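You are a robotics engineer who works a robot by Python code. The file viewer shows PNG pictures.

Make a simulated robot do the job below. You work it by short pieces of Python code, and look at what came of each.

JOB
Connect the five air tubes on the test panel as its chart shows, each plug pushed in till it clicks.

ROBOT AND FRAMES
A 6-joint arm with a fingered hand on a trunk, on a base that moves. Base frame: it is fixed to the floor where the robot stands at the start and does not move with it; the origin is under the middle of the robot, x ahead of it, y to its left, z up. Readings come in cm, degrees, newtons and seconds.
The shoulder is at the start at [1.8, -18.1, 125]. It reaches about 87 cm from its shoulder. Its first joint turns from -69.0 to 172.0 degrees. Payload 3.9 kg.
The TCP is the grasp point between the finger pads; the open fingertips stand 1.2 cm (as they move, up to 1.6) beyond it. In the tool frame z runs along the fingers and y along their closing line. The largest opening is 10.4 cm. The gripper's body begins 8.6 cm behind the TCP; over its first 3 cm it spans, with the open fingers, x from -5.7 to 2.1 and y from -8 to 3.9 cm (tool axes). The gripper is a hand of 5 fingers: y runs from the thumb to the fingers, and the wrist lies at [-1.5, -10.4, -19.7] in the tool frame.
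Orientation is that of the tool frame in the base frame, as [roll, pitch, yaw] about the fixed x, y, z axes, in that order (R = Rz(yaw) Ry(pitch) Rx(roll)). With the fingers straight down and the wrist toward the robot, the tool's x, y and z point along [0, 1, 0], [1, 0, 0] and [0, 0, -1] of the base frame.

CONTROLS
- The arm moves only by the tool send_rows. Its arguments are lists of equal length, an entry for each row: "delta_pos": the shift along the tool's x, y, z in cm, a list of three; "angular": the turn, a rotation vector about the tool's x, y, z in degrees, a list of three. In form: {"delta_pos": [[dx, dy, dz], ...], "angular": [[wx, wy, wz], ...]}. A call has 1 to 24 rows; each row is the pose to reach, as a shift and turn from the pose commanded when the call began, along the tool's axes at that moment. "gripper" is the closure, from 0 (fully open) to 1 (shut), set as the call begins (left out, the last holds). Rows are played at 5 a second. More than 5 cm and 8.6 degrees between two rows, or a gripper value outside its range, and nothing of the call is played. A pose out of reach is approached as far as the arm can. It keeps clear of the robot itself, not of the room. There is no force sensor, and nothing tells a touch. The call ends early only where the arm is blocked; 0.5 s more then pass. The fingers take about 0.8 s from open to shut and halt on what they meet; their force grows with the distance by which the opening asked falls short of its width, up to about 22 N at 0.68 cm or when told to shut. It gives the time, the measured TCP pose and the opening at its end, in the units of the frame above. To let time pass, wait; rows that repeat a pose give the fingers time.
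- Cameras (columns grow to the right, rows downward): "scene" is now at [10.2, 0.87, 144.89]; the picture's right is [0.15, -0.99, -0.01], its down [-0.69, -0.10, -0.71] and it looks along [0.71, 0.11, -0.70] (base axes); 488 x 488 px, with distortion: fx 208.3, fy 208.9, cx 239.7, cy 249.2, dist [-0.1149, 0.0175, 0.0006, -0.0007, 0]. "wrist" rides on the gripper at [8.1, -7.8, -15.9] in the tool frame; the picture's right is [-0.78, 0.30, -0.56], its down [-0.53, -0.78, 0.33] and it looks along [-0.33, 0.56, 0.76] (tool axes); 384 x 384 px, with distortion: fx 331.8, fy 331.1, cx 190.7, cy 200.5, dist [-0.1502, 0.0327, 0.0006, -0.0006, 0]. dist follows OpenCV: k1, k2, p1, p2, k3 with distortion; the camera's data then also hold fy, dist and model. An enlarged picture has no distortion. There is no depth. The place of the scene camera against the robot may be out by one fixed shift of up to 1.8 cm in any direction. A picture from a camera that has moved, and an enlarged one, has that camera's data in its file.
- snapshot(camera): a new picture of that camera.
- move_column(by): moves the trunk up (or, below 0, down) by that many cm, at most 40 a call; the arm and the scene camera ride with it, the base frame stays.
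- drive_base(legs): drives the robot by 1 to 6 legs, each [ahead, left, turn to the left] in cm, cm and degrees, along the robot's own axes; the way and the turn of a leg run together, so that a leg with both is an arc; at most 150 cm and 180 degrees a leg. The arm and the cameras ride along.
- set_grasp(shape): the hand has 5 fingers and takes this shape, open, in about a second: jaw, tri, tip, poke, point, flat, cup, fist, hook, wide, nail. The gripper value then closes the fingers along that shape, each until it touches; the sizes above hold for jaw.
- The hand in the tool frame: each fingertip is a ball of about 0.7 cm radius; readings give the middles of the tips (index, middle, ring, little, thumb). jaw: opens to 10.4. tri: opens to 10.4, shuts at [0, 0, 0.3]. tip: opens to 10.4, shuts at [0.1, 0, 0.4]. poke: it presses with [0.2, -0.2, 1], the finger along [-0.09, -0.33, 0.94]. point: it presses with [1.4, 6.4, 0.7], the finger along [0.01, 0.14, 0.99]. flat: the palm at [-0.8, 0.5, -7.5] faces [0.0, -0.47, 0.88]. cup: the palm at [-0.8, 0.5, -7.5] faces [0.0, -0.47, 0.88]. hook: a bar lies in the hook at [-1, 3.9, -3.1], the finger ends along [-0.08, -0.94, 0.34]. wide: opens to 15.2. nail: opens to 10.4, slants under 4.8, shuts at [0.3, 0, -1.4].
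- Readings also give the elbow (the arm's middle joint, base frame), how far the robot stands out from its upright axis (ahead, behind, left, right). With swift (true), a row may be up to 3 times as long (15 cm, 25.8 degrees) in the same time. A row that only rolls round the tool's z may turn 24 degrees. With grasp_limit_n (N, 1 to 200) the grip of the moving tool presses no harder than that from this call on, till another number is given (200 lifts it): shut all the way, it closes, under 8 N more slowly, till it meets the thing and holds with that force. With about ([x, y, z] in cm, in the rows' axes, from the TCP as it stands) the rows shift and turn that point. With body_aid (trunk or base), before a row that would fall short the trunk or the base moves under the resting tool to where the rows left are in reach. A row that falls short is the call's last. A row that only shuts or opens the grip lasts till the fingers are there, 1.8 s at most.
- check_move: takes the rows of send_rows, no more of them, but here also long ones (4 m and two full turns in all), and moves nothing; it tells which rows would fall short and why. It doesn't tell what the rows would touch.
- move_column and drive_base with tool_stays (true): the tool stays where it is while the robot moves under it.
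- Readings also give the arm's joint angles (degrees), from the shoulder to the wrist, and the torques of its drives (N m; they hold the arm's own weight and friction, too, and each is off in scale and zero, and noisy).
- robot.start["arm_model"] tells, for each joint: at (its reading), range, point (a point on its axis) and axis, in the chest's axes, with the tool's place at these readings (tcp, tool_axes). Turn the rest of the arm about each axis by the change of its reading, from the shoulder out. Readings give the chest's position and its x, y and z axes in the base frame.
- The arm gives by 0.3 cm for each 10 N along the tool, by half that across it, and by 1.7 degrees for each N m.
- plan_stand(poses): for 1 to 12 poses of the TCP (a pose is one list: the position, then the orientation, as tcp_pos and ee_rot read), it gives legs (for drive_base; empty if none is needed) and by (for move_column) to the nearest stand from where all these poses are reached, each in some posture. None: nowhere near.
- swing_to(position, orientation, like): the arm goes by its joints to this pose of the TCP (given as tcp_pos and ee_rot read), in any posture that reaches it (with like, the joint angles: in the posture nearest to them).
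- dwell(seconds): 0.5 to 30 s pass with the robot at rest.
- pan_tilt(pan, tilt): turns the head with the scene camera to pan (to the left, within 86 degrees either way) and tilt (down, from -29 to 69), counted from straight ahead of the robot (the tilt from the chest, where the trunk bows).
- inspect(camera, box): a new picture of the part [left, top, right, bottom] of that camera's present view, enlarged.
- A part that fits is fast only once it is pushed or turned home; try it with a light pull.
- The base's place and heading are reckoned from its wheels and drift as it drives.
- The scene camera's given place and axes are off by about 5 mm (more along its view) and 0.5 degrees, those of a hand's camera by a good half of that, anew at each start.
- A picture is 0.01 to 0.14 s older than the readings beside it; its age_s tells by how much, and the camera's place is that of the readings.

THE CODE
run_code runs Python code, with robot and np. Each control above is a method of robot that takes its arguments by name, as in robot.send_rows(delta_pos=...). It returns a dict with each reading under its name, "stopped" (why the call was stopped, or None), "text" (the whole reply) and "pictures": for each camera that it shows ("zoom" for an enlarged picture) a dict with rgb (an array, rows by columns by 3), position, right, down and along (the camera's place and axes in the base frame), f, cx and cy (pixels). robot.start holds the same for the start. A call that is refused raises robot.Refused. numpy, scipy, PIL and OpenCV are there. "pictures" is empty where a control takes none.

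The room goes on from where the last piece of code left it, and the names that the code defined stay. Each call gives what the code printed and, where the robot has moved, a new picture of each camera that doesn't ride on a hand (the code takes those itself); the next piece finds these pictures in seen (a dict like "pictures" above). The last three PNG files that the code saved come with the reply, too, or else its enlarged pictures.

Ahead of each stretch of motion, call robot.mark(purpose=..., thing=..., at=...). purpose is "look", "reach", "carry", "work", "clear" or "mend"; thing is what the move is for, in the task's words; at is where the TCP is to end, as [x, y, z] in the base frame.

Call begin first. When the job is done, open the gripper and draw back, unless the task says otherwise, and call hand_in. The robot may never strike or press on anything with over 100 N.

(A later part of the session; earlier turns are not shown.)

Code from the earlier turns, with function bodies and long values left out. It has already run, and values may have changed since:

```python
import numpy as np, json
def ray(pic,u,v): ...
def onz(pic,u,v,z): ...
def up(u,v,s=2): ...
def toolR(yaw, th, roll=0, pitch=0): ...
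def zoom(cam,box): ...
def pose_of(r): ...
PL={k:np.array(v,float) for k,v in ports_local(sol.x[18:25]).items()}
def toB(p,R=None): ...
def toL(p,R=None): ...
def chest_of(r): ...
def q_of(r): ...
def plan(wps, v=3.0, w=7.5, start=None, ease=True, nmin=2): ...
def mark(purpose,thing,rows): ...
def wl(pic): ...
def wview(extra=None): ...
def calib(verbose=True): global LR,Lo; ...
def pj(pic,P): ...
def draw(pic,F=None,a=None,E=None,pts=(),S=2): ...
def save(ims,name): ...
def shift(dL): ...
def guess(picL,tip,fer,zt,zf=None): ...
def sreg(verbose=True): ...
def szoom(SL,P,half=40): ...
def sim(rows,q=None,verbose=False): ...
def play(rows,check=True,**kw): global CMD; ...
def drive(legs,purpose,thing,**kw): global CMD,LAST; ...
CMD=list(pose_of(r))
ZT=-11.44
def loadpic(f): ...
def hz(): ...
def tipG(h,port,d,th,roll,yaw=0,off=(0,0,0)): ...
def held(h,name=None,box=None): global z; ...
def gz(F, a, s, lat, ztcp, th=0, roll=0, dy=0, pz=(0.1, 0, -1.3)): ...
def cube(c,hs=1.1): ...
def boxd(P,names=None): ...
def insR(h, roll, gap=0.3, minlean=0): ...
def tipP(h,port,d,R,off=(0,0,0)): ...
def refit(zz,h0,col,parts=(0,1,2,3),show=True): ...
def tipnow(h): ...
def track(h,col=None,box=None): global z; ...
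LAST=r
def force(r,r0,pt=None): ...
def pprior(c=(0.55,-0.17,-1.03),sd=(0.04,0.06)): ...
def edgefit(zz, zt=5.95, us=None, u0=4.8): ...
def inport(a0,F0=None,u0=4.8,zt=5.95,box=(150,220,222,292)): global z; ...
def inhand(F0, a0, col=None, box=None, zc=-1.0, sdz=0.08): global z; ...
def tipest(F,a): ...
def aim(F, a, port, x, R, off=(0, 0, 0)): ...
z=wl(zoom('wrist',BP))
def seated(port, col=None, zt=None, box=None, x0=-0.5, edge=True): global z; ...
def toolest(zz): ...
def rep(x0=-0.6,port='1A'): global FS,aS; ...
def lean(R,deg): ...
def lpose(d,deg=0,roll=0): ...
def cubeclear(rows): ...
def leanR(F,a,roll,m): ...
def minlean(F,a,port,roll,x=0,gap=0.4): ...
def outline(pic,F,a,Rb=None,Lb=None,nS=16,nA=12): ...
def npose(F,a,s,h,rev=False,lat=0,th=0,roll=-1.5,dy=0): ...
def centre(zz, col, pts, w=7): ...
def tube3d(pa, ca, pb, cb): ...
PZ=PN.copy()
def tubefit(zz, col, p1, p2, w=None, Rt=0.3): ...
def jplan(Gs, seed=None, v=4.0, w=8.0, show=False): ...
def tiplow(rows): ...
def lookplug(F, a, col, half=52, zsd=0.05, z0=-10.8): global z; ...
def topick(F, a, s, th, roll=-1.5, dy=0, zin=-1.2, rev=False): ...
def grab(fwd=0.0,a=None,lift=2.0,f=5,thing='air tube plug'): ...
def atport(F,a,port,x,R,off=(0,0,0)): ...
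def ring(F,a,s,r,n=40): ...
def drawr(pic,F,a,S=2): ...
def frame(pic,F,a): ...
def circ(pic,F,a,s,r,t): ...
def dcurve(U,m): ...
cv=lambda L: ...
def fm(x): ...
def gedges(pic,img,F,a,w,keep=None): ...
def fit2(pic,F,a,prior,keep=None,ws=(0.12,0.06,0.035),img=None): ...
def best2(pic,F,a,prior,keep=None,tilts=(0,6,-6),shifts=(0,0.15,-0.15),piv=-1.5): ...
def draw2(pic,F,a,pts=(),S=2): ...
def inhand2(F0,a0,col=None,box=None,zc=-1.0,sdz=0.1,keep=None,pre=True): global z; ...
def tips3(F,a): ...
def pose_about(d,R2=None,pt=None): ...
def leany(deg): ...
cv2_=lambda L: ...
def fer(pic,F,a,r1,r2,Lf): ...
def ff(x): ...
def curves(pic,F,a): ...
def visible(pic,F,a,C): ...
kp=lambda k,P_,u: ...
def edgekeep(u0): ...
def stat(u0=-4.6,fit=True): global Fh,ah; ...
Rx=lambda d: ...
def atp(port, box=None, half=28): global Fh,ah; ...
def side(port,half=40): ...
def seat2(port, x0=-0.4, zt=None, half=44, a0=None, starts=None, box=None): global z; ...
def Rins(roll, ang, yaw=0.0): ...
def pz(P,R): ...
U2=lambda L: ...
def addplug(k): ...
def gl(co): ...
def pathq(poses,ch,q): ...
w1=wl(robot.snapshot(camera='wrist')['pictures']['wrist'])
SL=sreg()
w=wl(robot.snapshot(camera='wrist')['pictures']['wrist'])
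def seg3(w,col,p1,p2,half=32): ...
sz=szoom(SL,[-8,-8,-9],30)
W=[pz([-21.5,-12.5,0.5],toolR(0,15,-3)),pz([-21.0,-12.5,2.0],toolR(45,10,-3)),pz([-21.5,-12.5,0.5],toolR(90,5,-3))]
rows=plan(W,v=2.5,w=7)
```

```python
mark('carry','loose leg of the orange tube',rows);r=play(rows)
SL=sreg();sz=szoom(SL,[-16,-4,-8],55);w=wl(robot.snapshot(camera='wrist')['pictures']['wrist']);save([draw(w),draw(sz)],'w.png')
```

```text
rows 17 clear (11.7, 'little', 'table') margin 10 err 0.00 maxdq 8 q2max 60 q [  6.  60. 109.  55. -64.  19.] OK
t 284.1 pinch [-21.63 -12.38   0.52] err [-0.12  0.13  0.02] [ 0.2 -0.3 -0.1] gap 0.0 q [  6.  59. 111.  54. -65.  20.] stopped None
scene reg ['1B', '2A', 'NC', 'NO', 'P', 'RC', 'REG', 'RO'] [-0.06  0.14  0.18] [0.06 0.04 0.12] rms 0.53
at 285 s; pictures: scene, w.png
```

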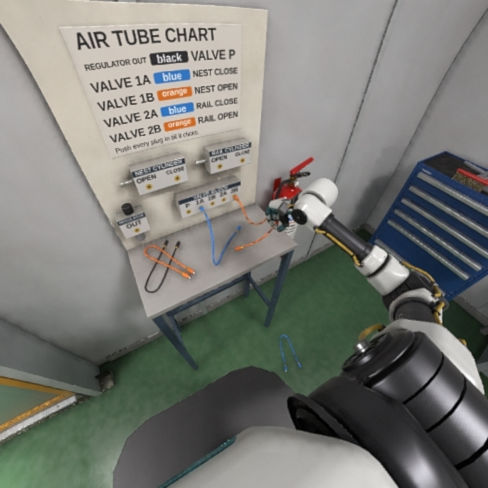

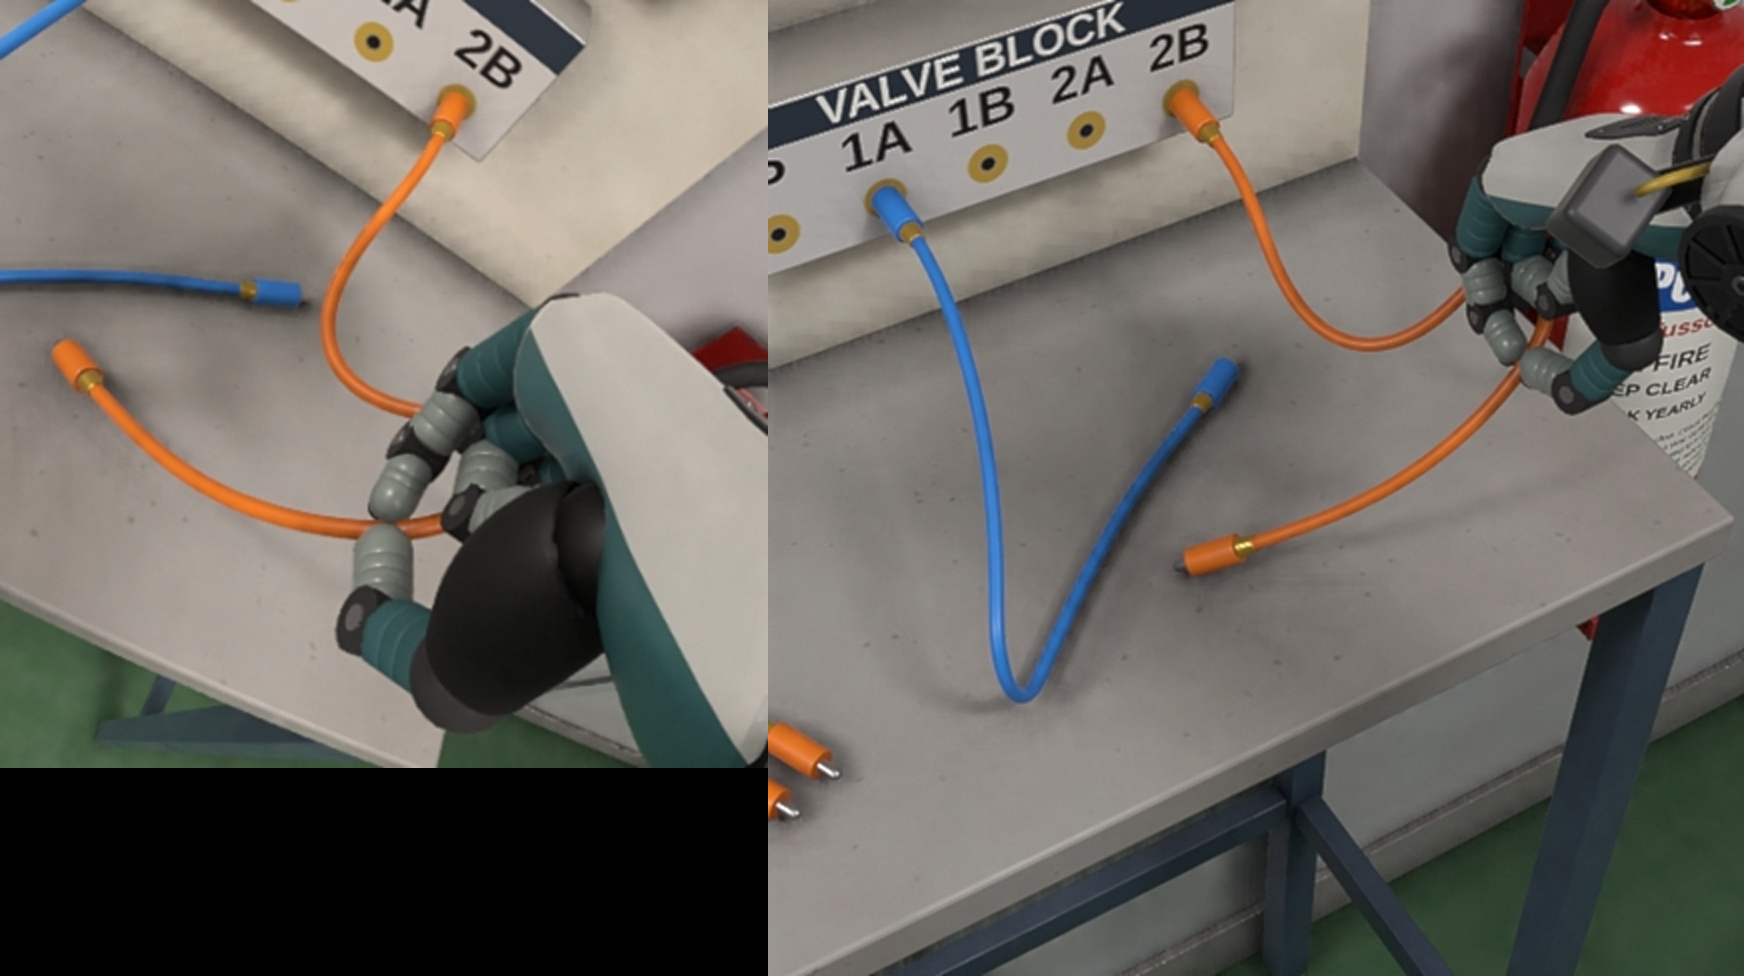

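```python
pic=wview();calib();w=wl(pic);SL=sreg()
F0,a0=guess(w,(58,345),(90,380),-10.8);Fo,ao=lookplug(F0,a0,'o')
print('blue leg',np.array([onz(w,*up(*p),ZT+0.4) for p in((240,290),(150,278),(70,274),(5,275))]).round(1))
for yw in (90,100,110):
  for P_ in ([-20.5,-17.5,-10.6],[-20,-16,-10.6]):
    print(yw,P_,pathq([toL(*CMD),pz(P_,toolR(yw,3,-3)),pz([-20.5,-3,-10.6],toolR(88,5,-3))],chest_of(LAST),q_of(LAST)))
```

```text
ports seen ['2A']
views 13 rms 0.39 dt [-0.115 -0.377 -0.224] [0.046 0.031 0.041] dr [-0.374 -0.044 -0.099] s 0.0004 
 Lo [67.567  8.986 97.408] [2.668 0.157 1.37 ] [ 0.058 -0.098 -4.278] last e [-0. -0. -0.] [-0.  0. -0.]
scene reg ['1B', '2A', 'NC', 'NO', 'P', 'RC', 'REG', 'RO'] [-0.07  0.06  0.19] [ 0.1  -0.03  0.08] rms 0.53
plug [-15.81  -0.31 -10.78] [63.7 -4.8] n 28 | tool F [11.41  5.01 11.44] [0.881 0.432 0.191] at pinch [ 0.3  -0.43  9.03]
blue leg [[ -7.9  -5.7 -11. ]
 [-10.2  -1.8 -11. ]
 [-12.3   1.2 -11. ]
 [-14.1   3.4 -11. ]]
90 [-20.5, -17.5, -10.6] [[9, 47, 90, 50, -57, 0], [7, 26, 107, 26, -70, 11]]
90 [-20, -16, -10.6] [[10, 44, 91, 47, -59, 1], [7, 26, 107, 26, -70, 11]]
100 [-20.5, -17.5, -10.6] [[12, 48, 86, 60, -59, -15], [7, 26, 107, 26, -70, 11]]
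100 [-20, -16, -10.6] [[12, 46, 88, 57, -60, -14], [7, 26, 107, 26, -70, 11]]
110 [-20.5, -17.5, -10.6] [[16, 48, 81, 68, -64, -30], [7, 26, 107, 26, -70, 11]]
110 [-20, -16, -10.6] [[16, 46, 83, 66, -65, -28], [7, 26, 107, 26, -70, 11]]
at 285 s; pictures: 897_zoom.png, 898_zoom.png, 900_zoom.png
```

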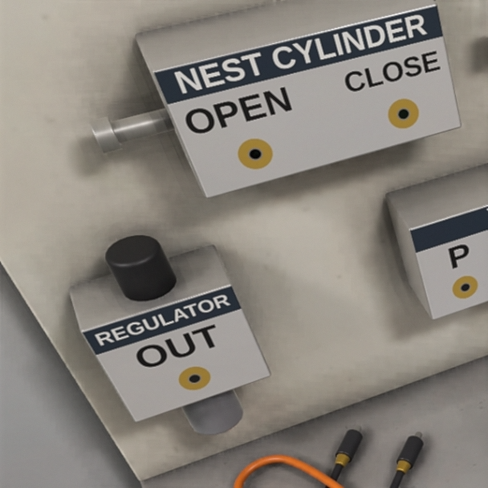

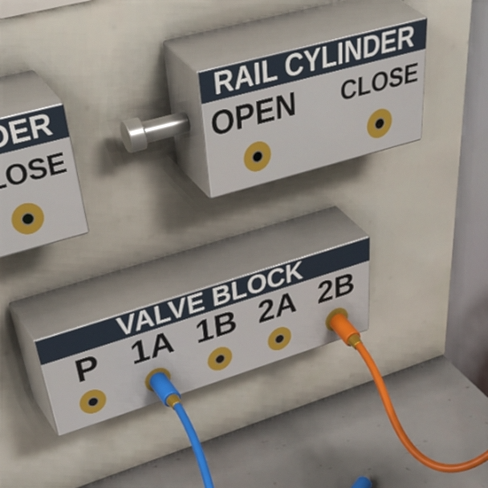

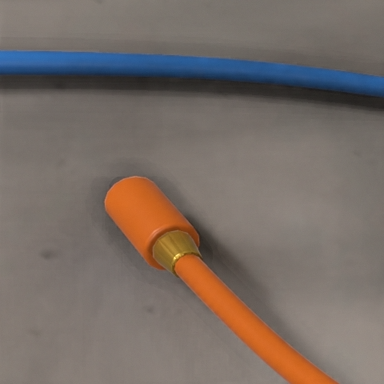

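```python
W=[pz([-21.3,-16.0,-4.5],toolR(100,4,-3)),pz([-20.5,-18.8,-10.3],toolR(104,3,-3))]
rows=plan(W,v=2.2,w=6);mark('carry','loose leg of the orange tube',rows);r=play(rows)
SL=sreg(False);sz=szoom(SL,[-18,-8,-10],45);w=wl(robot.snapshot(camera='wrist')['pictures']['wrist']);save([draw(w),draw(sz,pts=[np.array([x,u,-10.8]) for x in(-25,-20,-15) for u in(-15,-10,-5,0,5)])],'w.png')
```

```text
rows 7 clear (5.0, 'little', 'table') margin 37 err 0.00 maxdq 9 q2max 59 q [ 14.  49.  82.  66. -61. -23.] OK
t 286.8 pinch [-20.47 -18.72 -10.36] err [ 0.02  0.09 -0.06] [ 0.4  0.1 -0.2] gap 0.0 q [ 14.  49.  83.  65. -61. -22.] stopped None
at 287 s; pictures: scene, w.png
```

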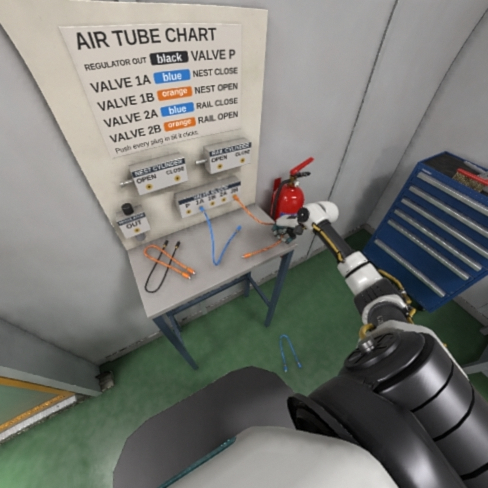

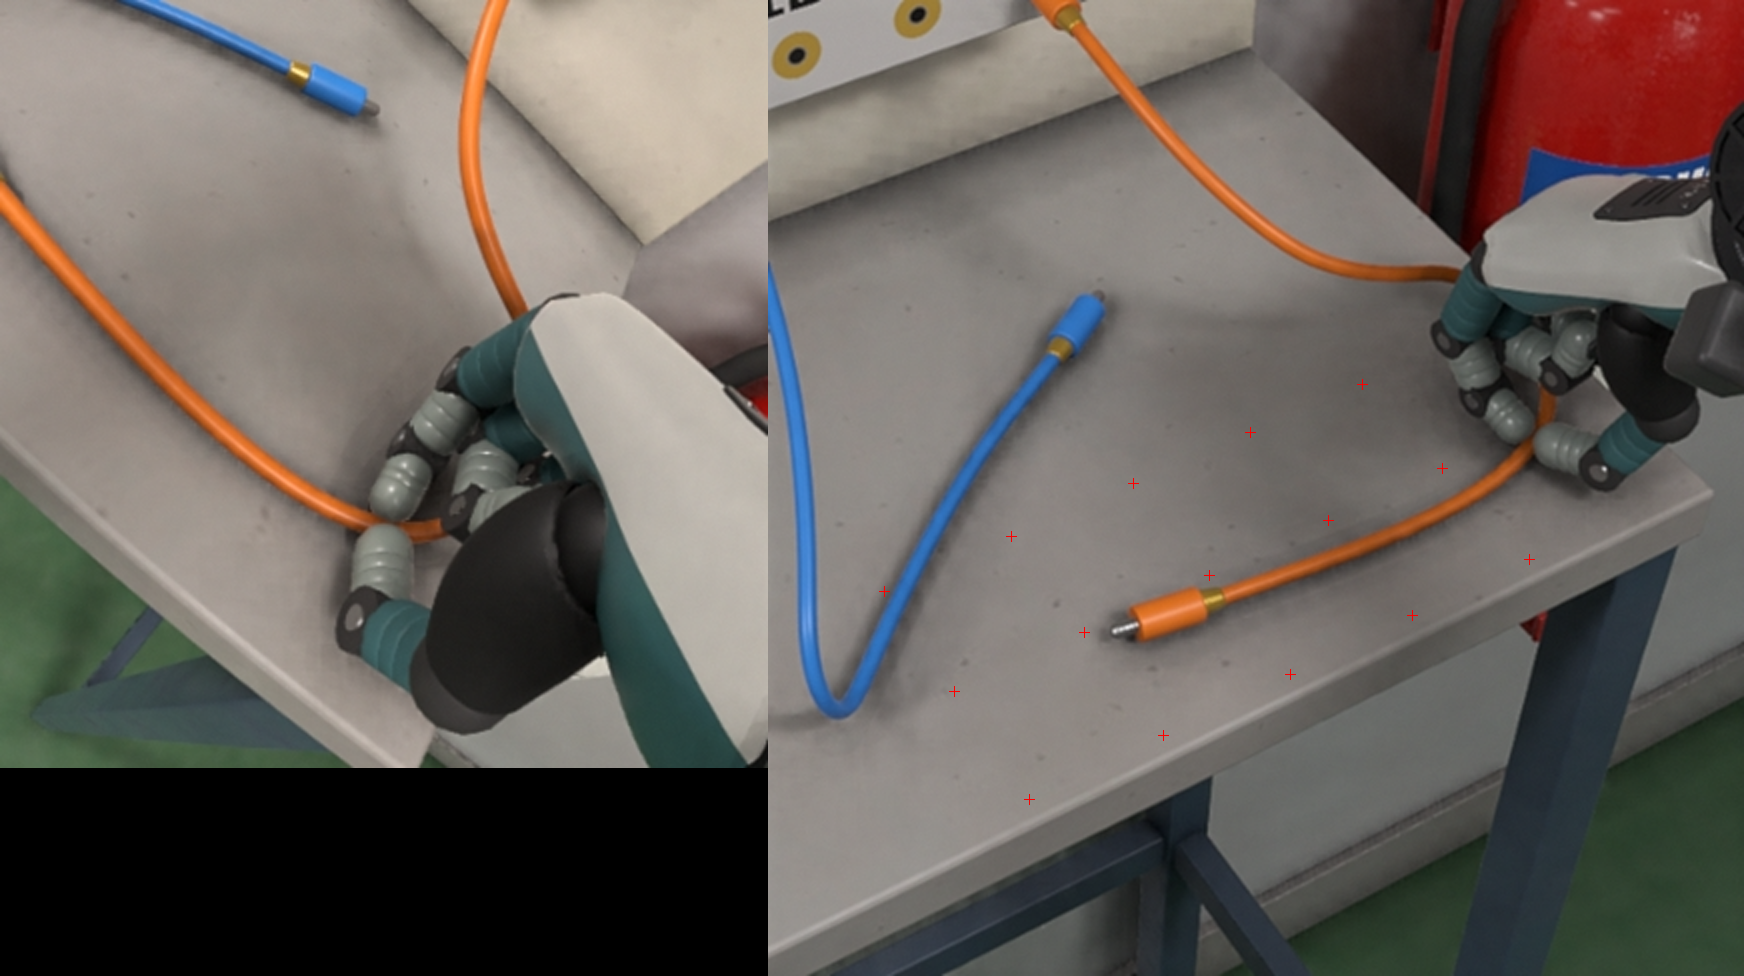

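```python
r=play([shift([0,0,0])]*2,check=False,gripper=0.77)
W=[pz([-20.9,-13.5,-10.2],toolR(95,4,-3)),pz([-20.7,-8.0,-10.0],toolR(92,4,-2))]
rows=plan(W,v=2.5,w=6);mark('reach','second plug of the orange tube',rows);r=play(rows)
SL=sreg(False);sz=szoom(SL,[-18,-8,-10],45);w=wl(robot.snapshot(camera='wrist')['pictures']['wrist']);save([draw(w),draw(sz,pts=[np.array([x,u,-10.8]) for x in(-25,-20,-15) for u in(-15,-10,-5,0,5)])],'w.png')
```

```text
t 288.1 pinch [-20.47 -18.7  -10.34] err [ 0.02  0.1  -0.04] [ 0.2  0.  -0.4] gap 2.46 q [ 14.  49.  84.  65. -61. -22.] stopped None
rows 6 clear (5.0, 'little', 'table') margin 41 err 0.00 maxdq 10 q2max 49 q [  8.  37. 103.  38. -67.   7.] OK
t 289.9 pinch [-20.81  -7.83  -9.98] err [-0.11  0.17  0.02] [ 0.  -0.1 -0.1] gap 2.45 q [  8.  36. 104.  37. -68.   7.] stopped None
at 290 s; pictures: scene, w.png
```

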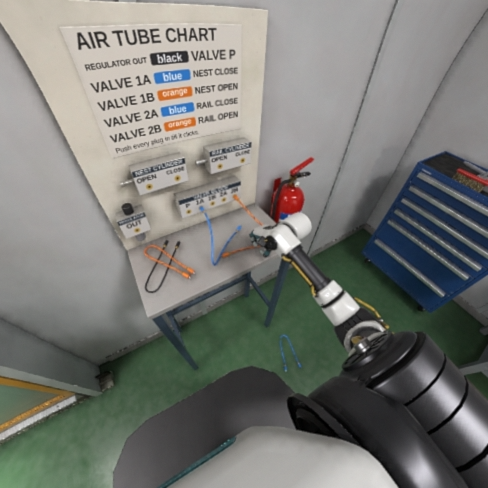

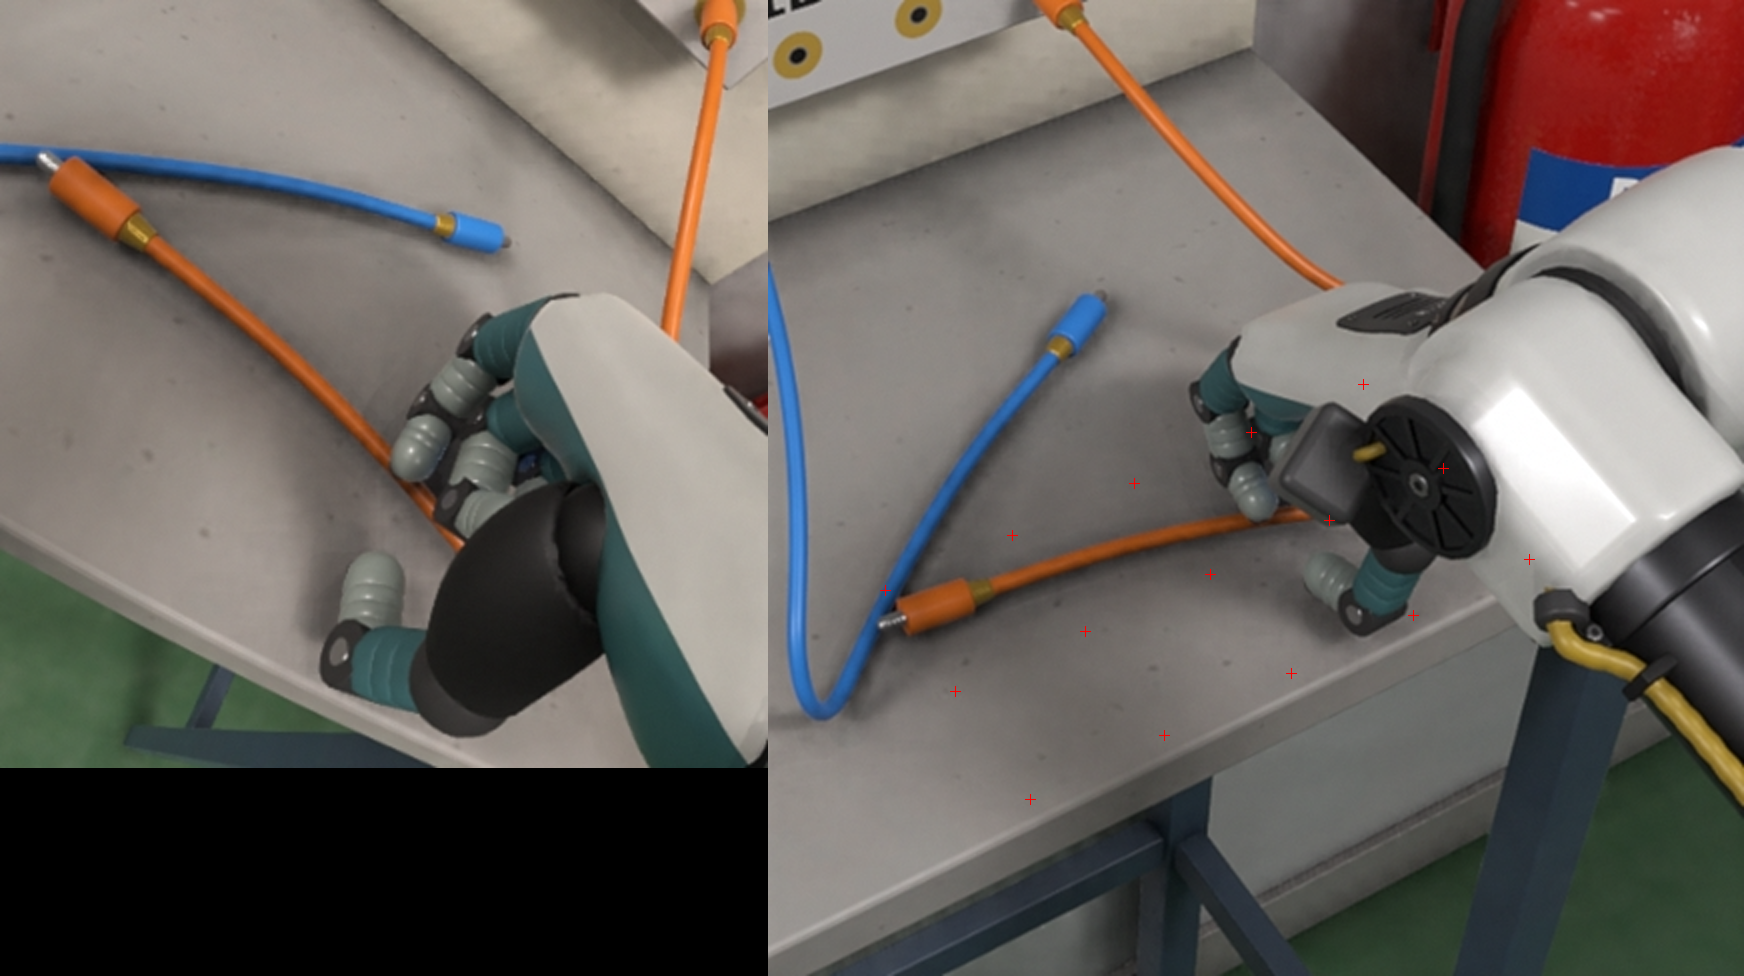

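```python
W=[pz([-19.7,-6.6,-10.35],toolR(88,4,-2)),pz([-19.8,-3.5,-10.42],toolR(86,4,-2)),pz([-20.2,-0.3,-10.42],toolR(86,4,-2))]
rows=plan(W,v=1.6,w=6);r=play(rows)
w=wl(robot.snapshot(camera='wrist')['pictures']['wrist']);save([draw(w)],'w.png')
```

```text
rows 7 clear (4.7, 'little', 'table') margin 37 err 0.01 maxdq 5 q2max 34 q [ 10.  19. 107.  18. -75.  11.] OK
t 291.7 pinch [-20.28  -0.26 -10.33] err [-0.08  0.05  0.09] [ 0.4 -0.2 -0.1] gap 2.38 q [ 10.  18. 108.  17. -76.  11.] stopped None
at 292 s; pictures: scene, w.png
```

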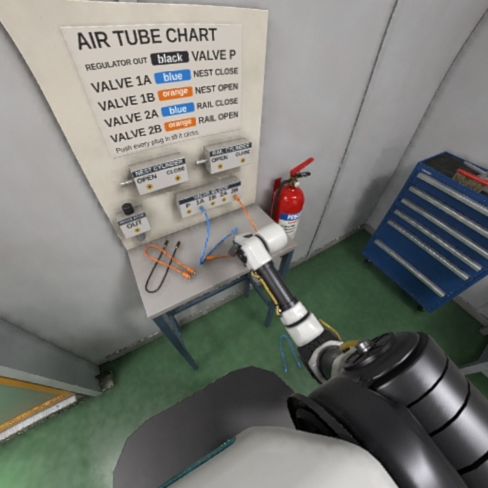

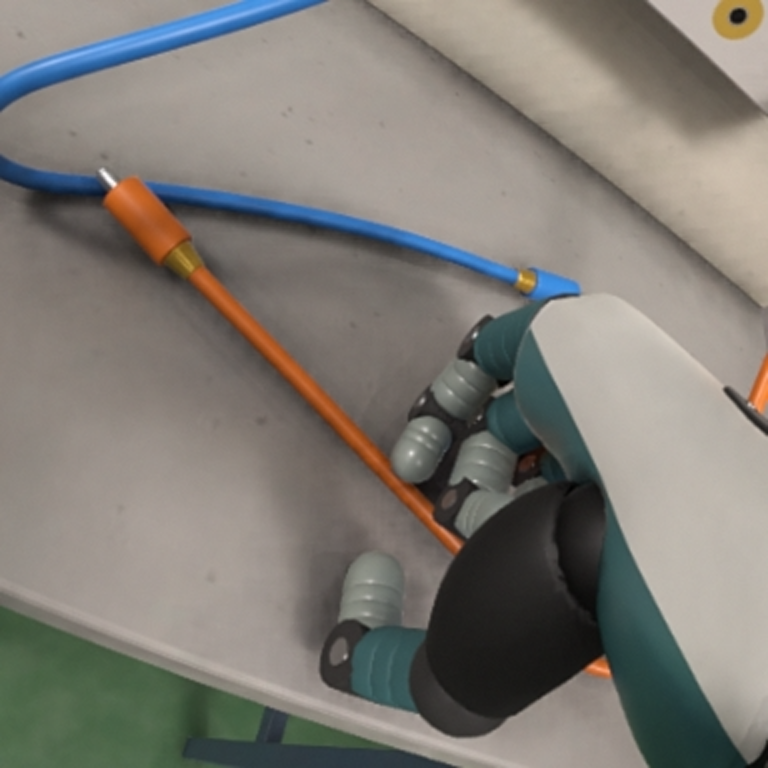

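```python
robot.mark(purpose='mend',thing='loose leg of the orange tube',at=[float(v) for v in toB(np.array([-19.8,-6,-11.8])).round(1)])
r=play([shift([0.5,0,-0.1]),shift([0.8,0,-0.25]),shift([0.8,0,-0.25]),shift([0.8,0,-0.25])],check=False,gripper=1.0,grasp_limit_n=8)
W=[pz([-19.6,-2.5,-9.6],toolR(98,4,-3)),pz([-20.0,-5.8,-9.6],toolR(120,4,-3))]
rows=plan(W,v=1.6,w=6);r=play(rows);print([LAST['fingertips'][i] for i in(0,4)])
SL=sreg(False);sz=szoom(SL,[-18,2,-10],45);w=wl(robot.snapshot(camera='wrist')['pictures']['wrist']);save([draw(w),draw(sz,pts=[np.array([x,u,-10.8]) for x in(-25,-20,-15) for u in(-10,-5,0,5,10)])],'w.png')
```

```text
t 293.0 pinch [-19.54  -0.17 -10.41] err [-0.14  0.14  0.26] [ 0.2 -0.2  0. ] gap 0.0 q [ 11.  18. 106.  17. -76.  10.] stopped None
rows 7 clear (4.9, 'little', 'table') margin 38 err 0.00 maxdq 8 q2max 38 q [ 15.  38.  95.  60. -73. -26.] OK
t 295.1 pinch [-19.97  -5.62  -9.6 ] err [ 0.02  0.19 -0.  ] [0.1 0.3 0.1] gap 0.0 q [ 15.  38.  96.  59. -74. -25.] stopped None
[[0.49, 0.28, -1.37], [0.34, -0.59, -1.46]]
at 297 s; pictures: scene, w.png
```

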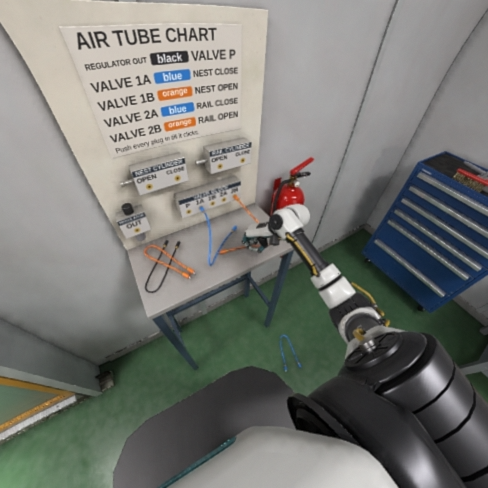

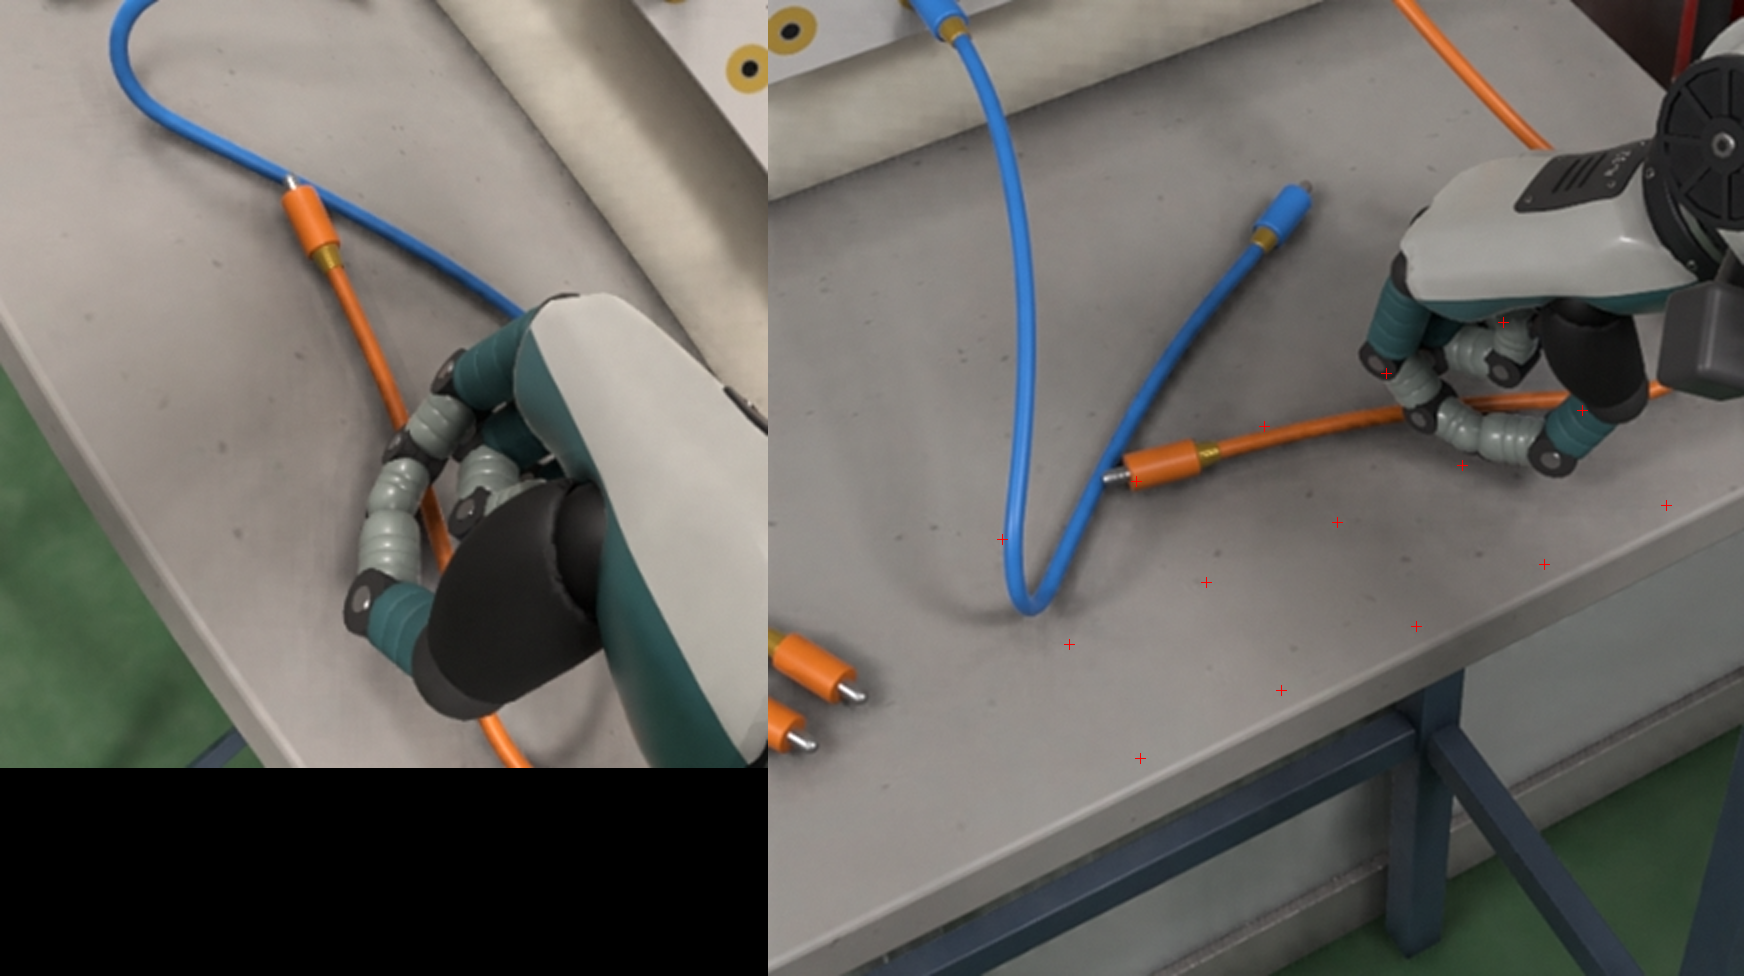

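```python
pic=wview();calib();w=wl(pic)
F0,a0=guess(w,(291,180),(326,256),-10.8);Fo,ao=lookplug(F0,a0,'o');print('blue',np.array([onz(w,*up(*p),ZT+0.35) for p in((300,186),(350,212),(400,240),(450,270))]).round(2))
G=topick(Fo,ao,1.9,4,roll=-2.5);Gh=(G[0]-2.0*G[1][:,2]-0.25*G[1][:,1],G[1])
rows=plan([pz([-18.5,-2.5,-8.0],toolR(100,4,-3)),Gh],v=2.5,w=7);mark('reach','second plug of the orange tube',rows);r=play(rows,gripper=0.81)
Fo,ao=lookplug(Fo,ao,'o');w=wl(robot.snapshot(camera='wrist')['pictures']['wrist']);save([draw(w),z['im']],'w.png');print([LAST['fingertips'][i] for i in(0,4)])
```

```text
ports seen []
views 13 rms 0.39 dt [-0.115 -0.377 -0.224] [0.046 0.031 0.041] dr [-0.374 -0.044 -0.099] s 0.0004 
 Lo [67.567  8.986 97.408] [2.668 0.157 1.37 ] [ 0.058 -0.098 -4.278] last e [-0. -0. -0.] [-0.  0. -0.]
plug [-14.65   4.87 -10.91] [80.3  2.6] n 49 | tool F [7.02 9.87 0.97] [0.77  0.637 0.041] at pinch [0.3  4.31 0.61]
blue [[-14.1    5.29 -11.09]
 [-12.74   3.69 -11.09]
 [-11.34   1.95 -11.09]
 [ -9.92   0.03 -11.09]]
rows 7 clear (6.1, 'little', 'table') margin 30 err 0.00 maxdq 11 q2max 37 q [ 19.   7. 100.   4. -77.  11.] OK
t 304.0 pinch [-15.54   3.28  -8.99] err [-0.14  0.15 -0.09] [-0.   0.3 -0. ] gap 1.91 q [ 19.   7. 100.   4. -78.  11.] stopped None
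plug [-14.52   5.02 -10.8 ] [78.4  0.2] n 52 | tool F [2.33 0.41 0.86] [0.997 0.031 0.067] at pinch [0.3  0.34 0.73]
[[0.26, 1.71, -1.31], [0.21, -1.77, -1.47]]
at 304 s; pictures: scene, w.png
```

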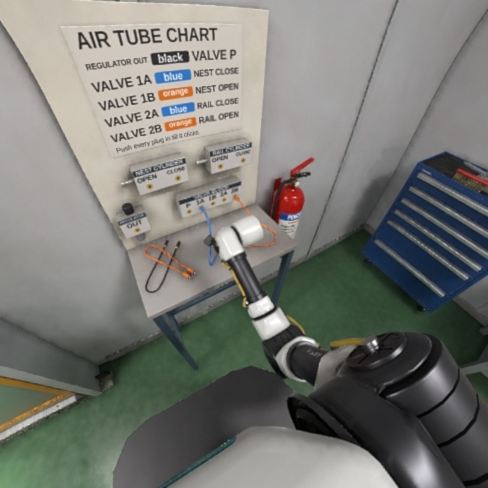

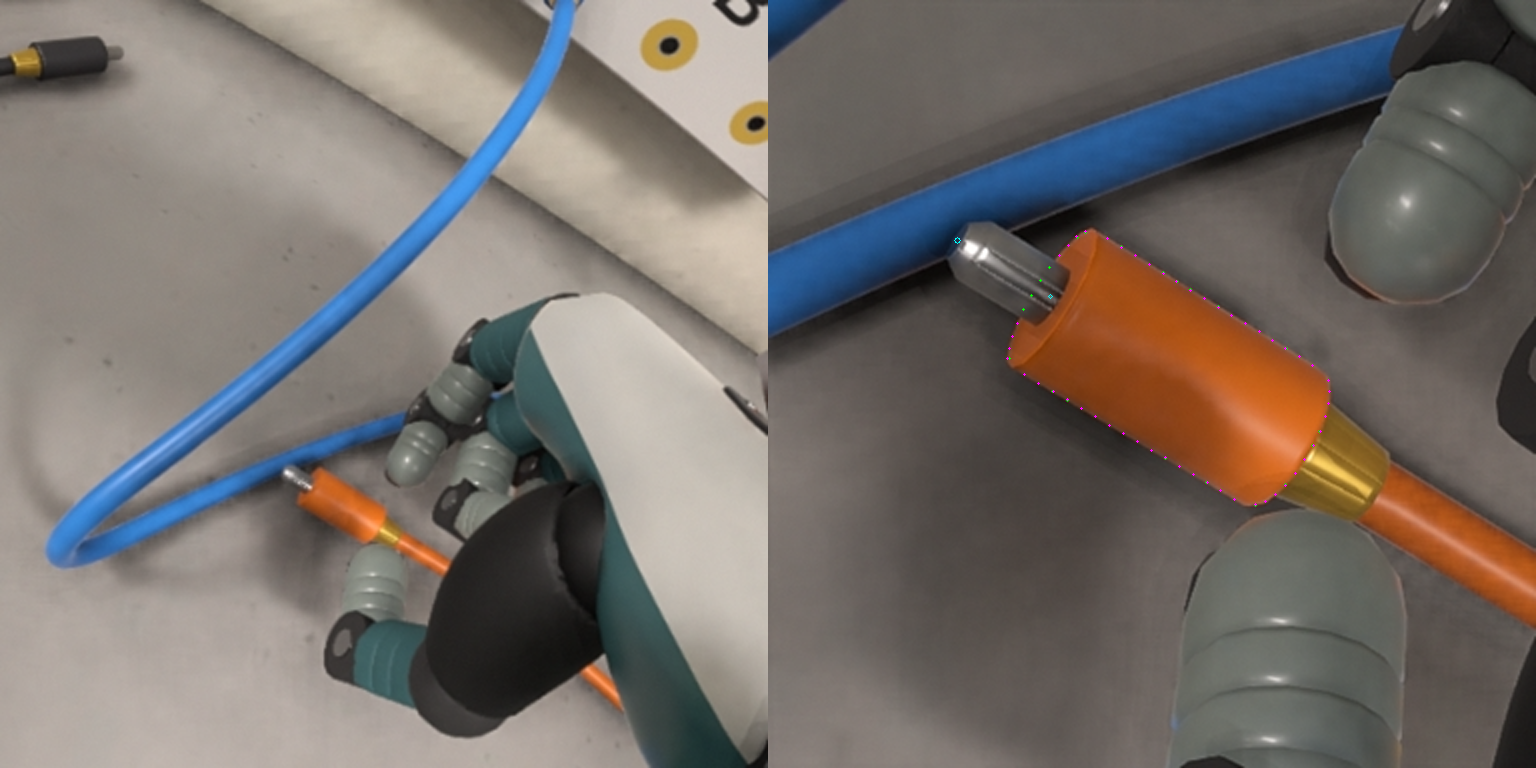

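```python
G=topick(Fo,ao,1.95,9,roll=-2.5,zin=-1.15);G=(G[0]-0.05*G[1][:,1],G[1]);rows=plan([G],v=0.9,w=3);print(tiplow(rows));r=play(rows+[rows[-1]],check=False)
F_,a_=lookplug(Fo,ao,'o');im1=z['im']
if abs(lookplug.x[1])<0.4 and lookplug.x[2]<-0.9:
    r=grab(lift=2.0,f=6,thing='second plug of the orange tube');held.col='o'
    F,a=inhand2(np.array([2.25,-0.12,-0.85]),np.array([0.99,0.02,0.12]));save([im1,z['im']],'w.png')
else: save([im1],'w.png')
```

```text
0.69
t 305.0 pinch [-15.09   3.55 -10.56] err [-0.14  0.29  0.2 ] [-0.   0.2  0. ] gap 1.94 q [ 18.   8.  98.   8. -74.  15.] stopped None
plug [-14.62   5.05 -10.78] [77.9 -0.4] n 52 | tool F [ 2.12  0.1  -0.72] [0.987 0.005 0.162] at pinch [ 0.3   0.09 -1.02]
t 307.1 pinch [-14.99   3.46 -10.68] err [-0.03  0.2   0.08] [ 0.1 -0.1 -0.1] gap 0.8 q [ 18.   8.  98.   8. -74.  15.] stopped None
t 308.3 pinch [-14.98   3.48  -8.8 ] err [-0.02  0.22 -0.04] [ 0.  -0.1 -0.1] gap 0.78 q [ 19.   9. 100.   8. -77.  16.] stopped None
[[0.27, 1.03, -1.38], [0.37, -1.25, -1.54]]
hand F [ 2.19 -0.23 -0.92] [ 0.995 -0.046  0.085] score 84 zc -1.06 | tip by cam [-14.69   6.15  -8.73] by tcp [-14.67   6.3   -8.83] by cmd [-14.65   6.08  -8.79] [81.  4.]
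at 308 s; pictures: scene, w.png
```

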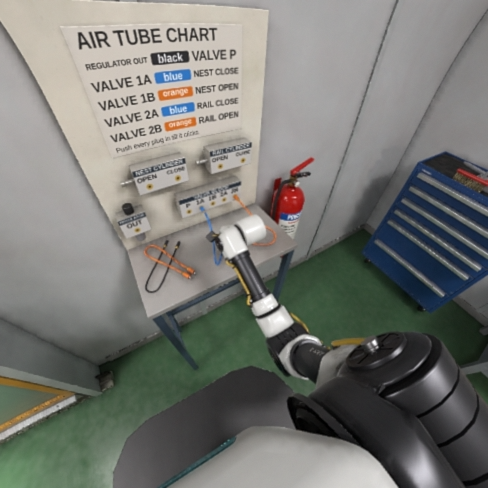

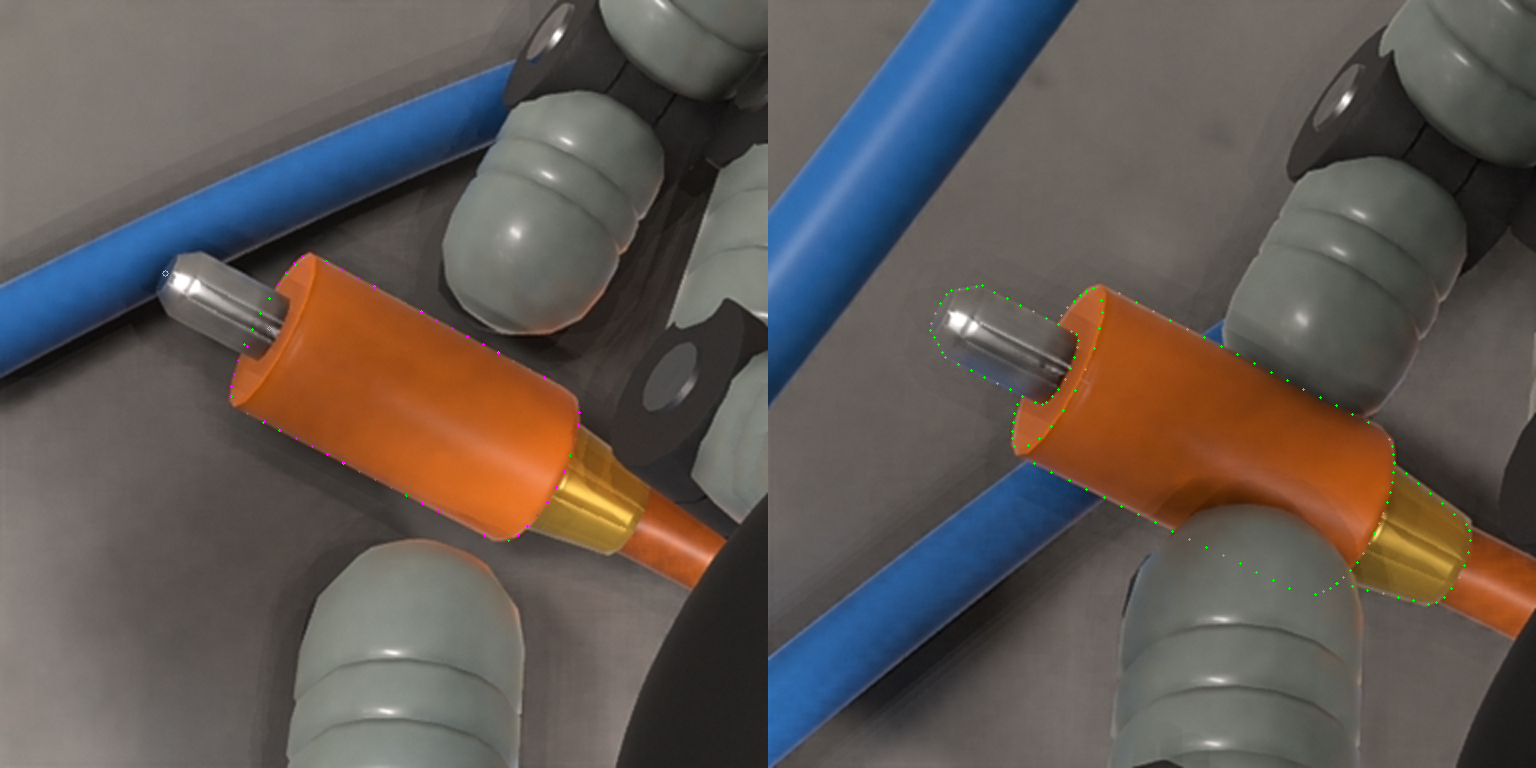

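```python
pic=wview();calib()
R5=Rins(-5,12,2);G=(PL['RO']+[-7.6,0,0]-R5@np.array([0.46,-0.15,-1.05]),R5)
W=[pz([-16.0,0.5,-5.5],toolR(70,9,-3)),pz([-15,-2.5,6],toolR(35,10,-4)),G]
rows=plan(W,v=3.0,w=7);print(cubeclear(rows));mark('carry','orange air tube plug to RAIL OPEN',rows);r=play(rows+[rows[-1]])
pic=wview();calib();F,a=inhand2(F,a);w=wl(pic);save([draw(w,pts=[PL['RO'],PL['RC']]),z['im']],'w.png');T0q=np.array(LAST['joint torques'])
```

```text
ports seen ['1B']
views 14 rms 0.39 dt [-0.116 -0.377 -0.224] [0.045 0.031 0.041] dr [-0.375 -0.043 -0.103] s 0.0004 
 Lo [67.754  8.971 97.26 ] [0.213 0.105 0.11 ] [ 0.057 -0.098 -3.844] last e [0.005 0.003 0.009] [-0.008 -0.02   0.011]
(5.977022466589605, 'panel')
rows 14 clear (5.4, 'cam', 'panel') margin 10 err 0.00 maxdq 10 q2max 13 q [  61.   -0.   63.  -44. -105.   76.] OK
t 311.3 pinch [-7.95 -4.17 14.06] err [-0.13 -0.05 -0.15] [-0.1  0.   0.1] gap 0.77 q [  61.   -1.   64.  -45. -105.   76.] stopped None
ports seen ['RO']
views 15 rms 0.39 dt [-0.104 -0.37  -0.241] [0.042 0.03  0.039] dr [-0.393 -0.052 -0.091] s 0.0012 
 Lo [67.569  8.986 97.353] [0.122 0.065 0.083] [ 0.078 -0.103 -4.448] last e [ 0.014  0.022 -0.011] [ 0.039 -0.017  0.016]
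hand F [ 2.15 -0.18 -1.43] [ 0.963 -0.015 -0.27 ] score 84 zc -0.96 | tip by cam [-5.13 -4.08 14.9 ] by tcp [-5.14 -4.04 14.88] by cmd [-5.   -3.99 15.04] [ 2.1 27.5]
at 311 s; pictures: scene, w.png
```

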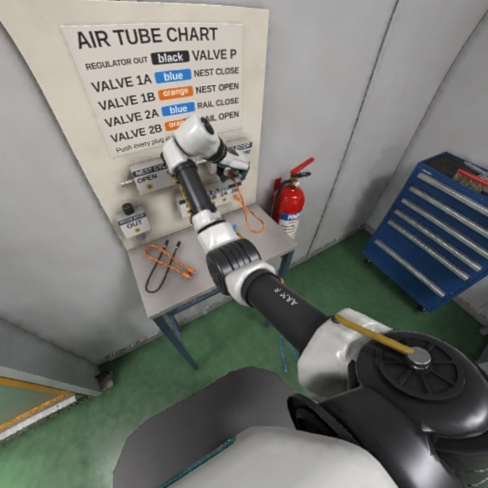

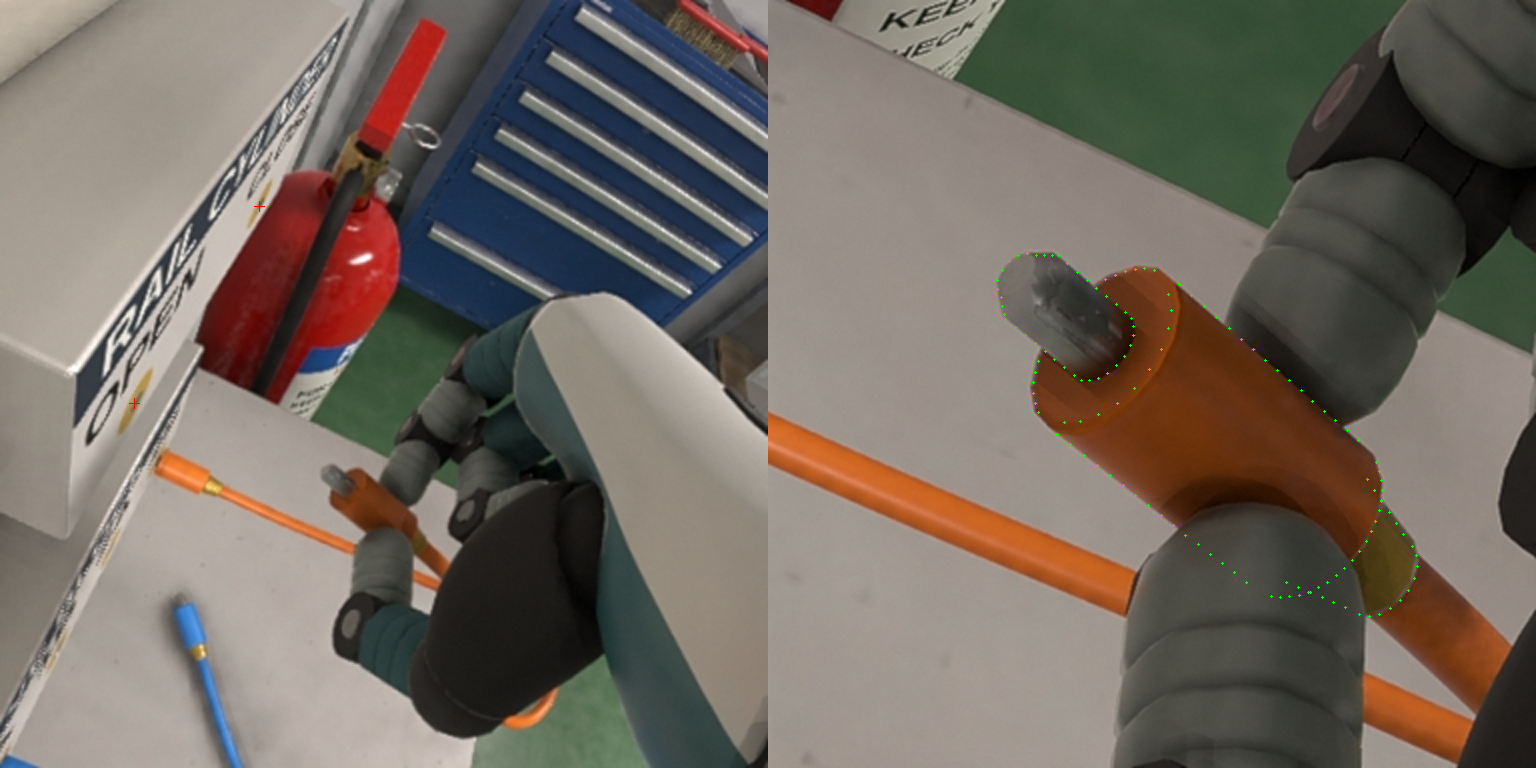

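```python
R5=Rins(-5,10,1);aL=R5@a;G=aim(F,a,'RO',-1.0,R5,off=(0,0,-0.35));rows=plan([G],v=1.6,w=3);print(cubeclear(rows),cubeclear([toB(*atport(F,a,'RO',0.2,R5))]))
r=play(rows+[rows[-1]],check=False,gripper=1.0,grasp_limit_n=9);F,a=inhand2(F,a);w=wl(robot.snapshot(camera='wrist')['pictures']['wrist']);save([draw(w,pts=[PL['RO'],PL['RC']]+[np.array([0,u,19.95]) for u in(-16,-12,-8,-4,-2,-1)]),z['im']],'w.png');print(force(LAST,T0q)[0],z['position']);T0q=np.array(LAST['joint torques'])
```

```text
(1.1669055348194428, 'panel') (0.09769409521288175, 'panel')
t 312.5 pinch [-3.59 -4.19 12.97] err [-0.1  -0.04  0.01] [ 0.1 -0.2  0.2] gap 0.6 q [ 68.  -1.  46. -43. -99.  82.] stopped None
hand F [ 2.2  -0.33 -1.4 ] [ 0.96  -0.076 -0.268] score 76 zc -0.92 | tip by cam [-0.92 -3.82 13.69] by tcp [-0.93 -3.76 13.75] by cmd [-0.82 -3.73 13.73] [ 6.2 25.1]
[-0.9  1.   1.1] [ 2.079  4.751 28.124]
at 313 s; pictures: scene, w.png
```

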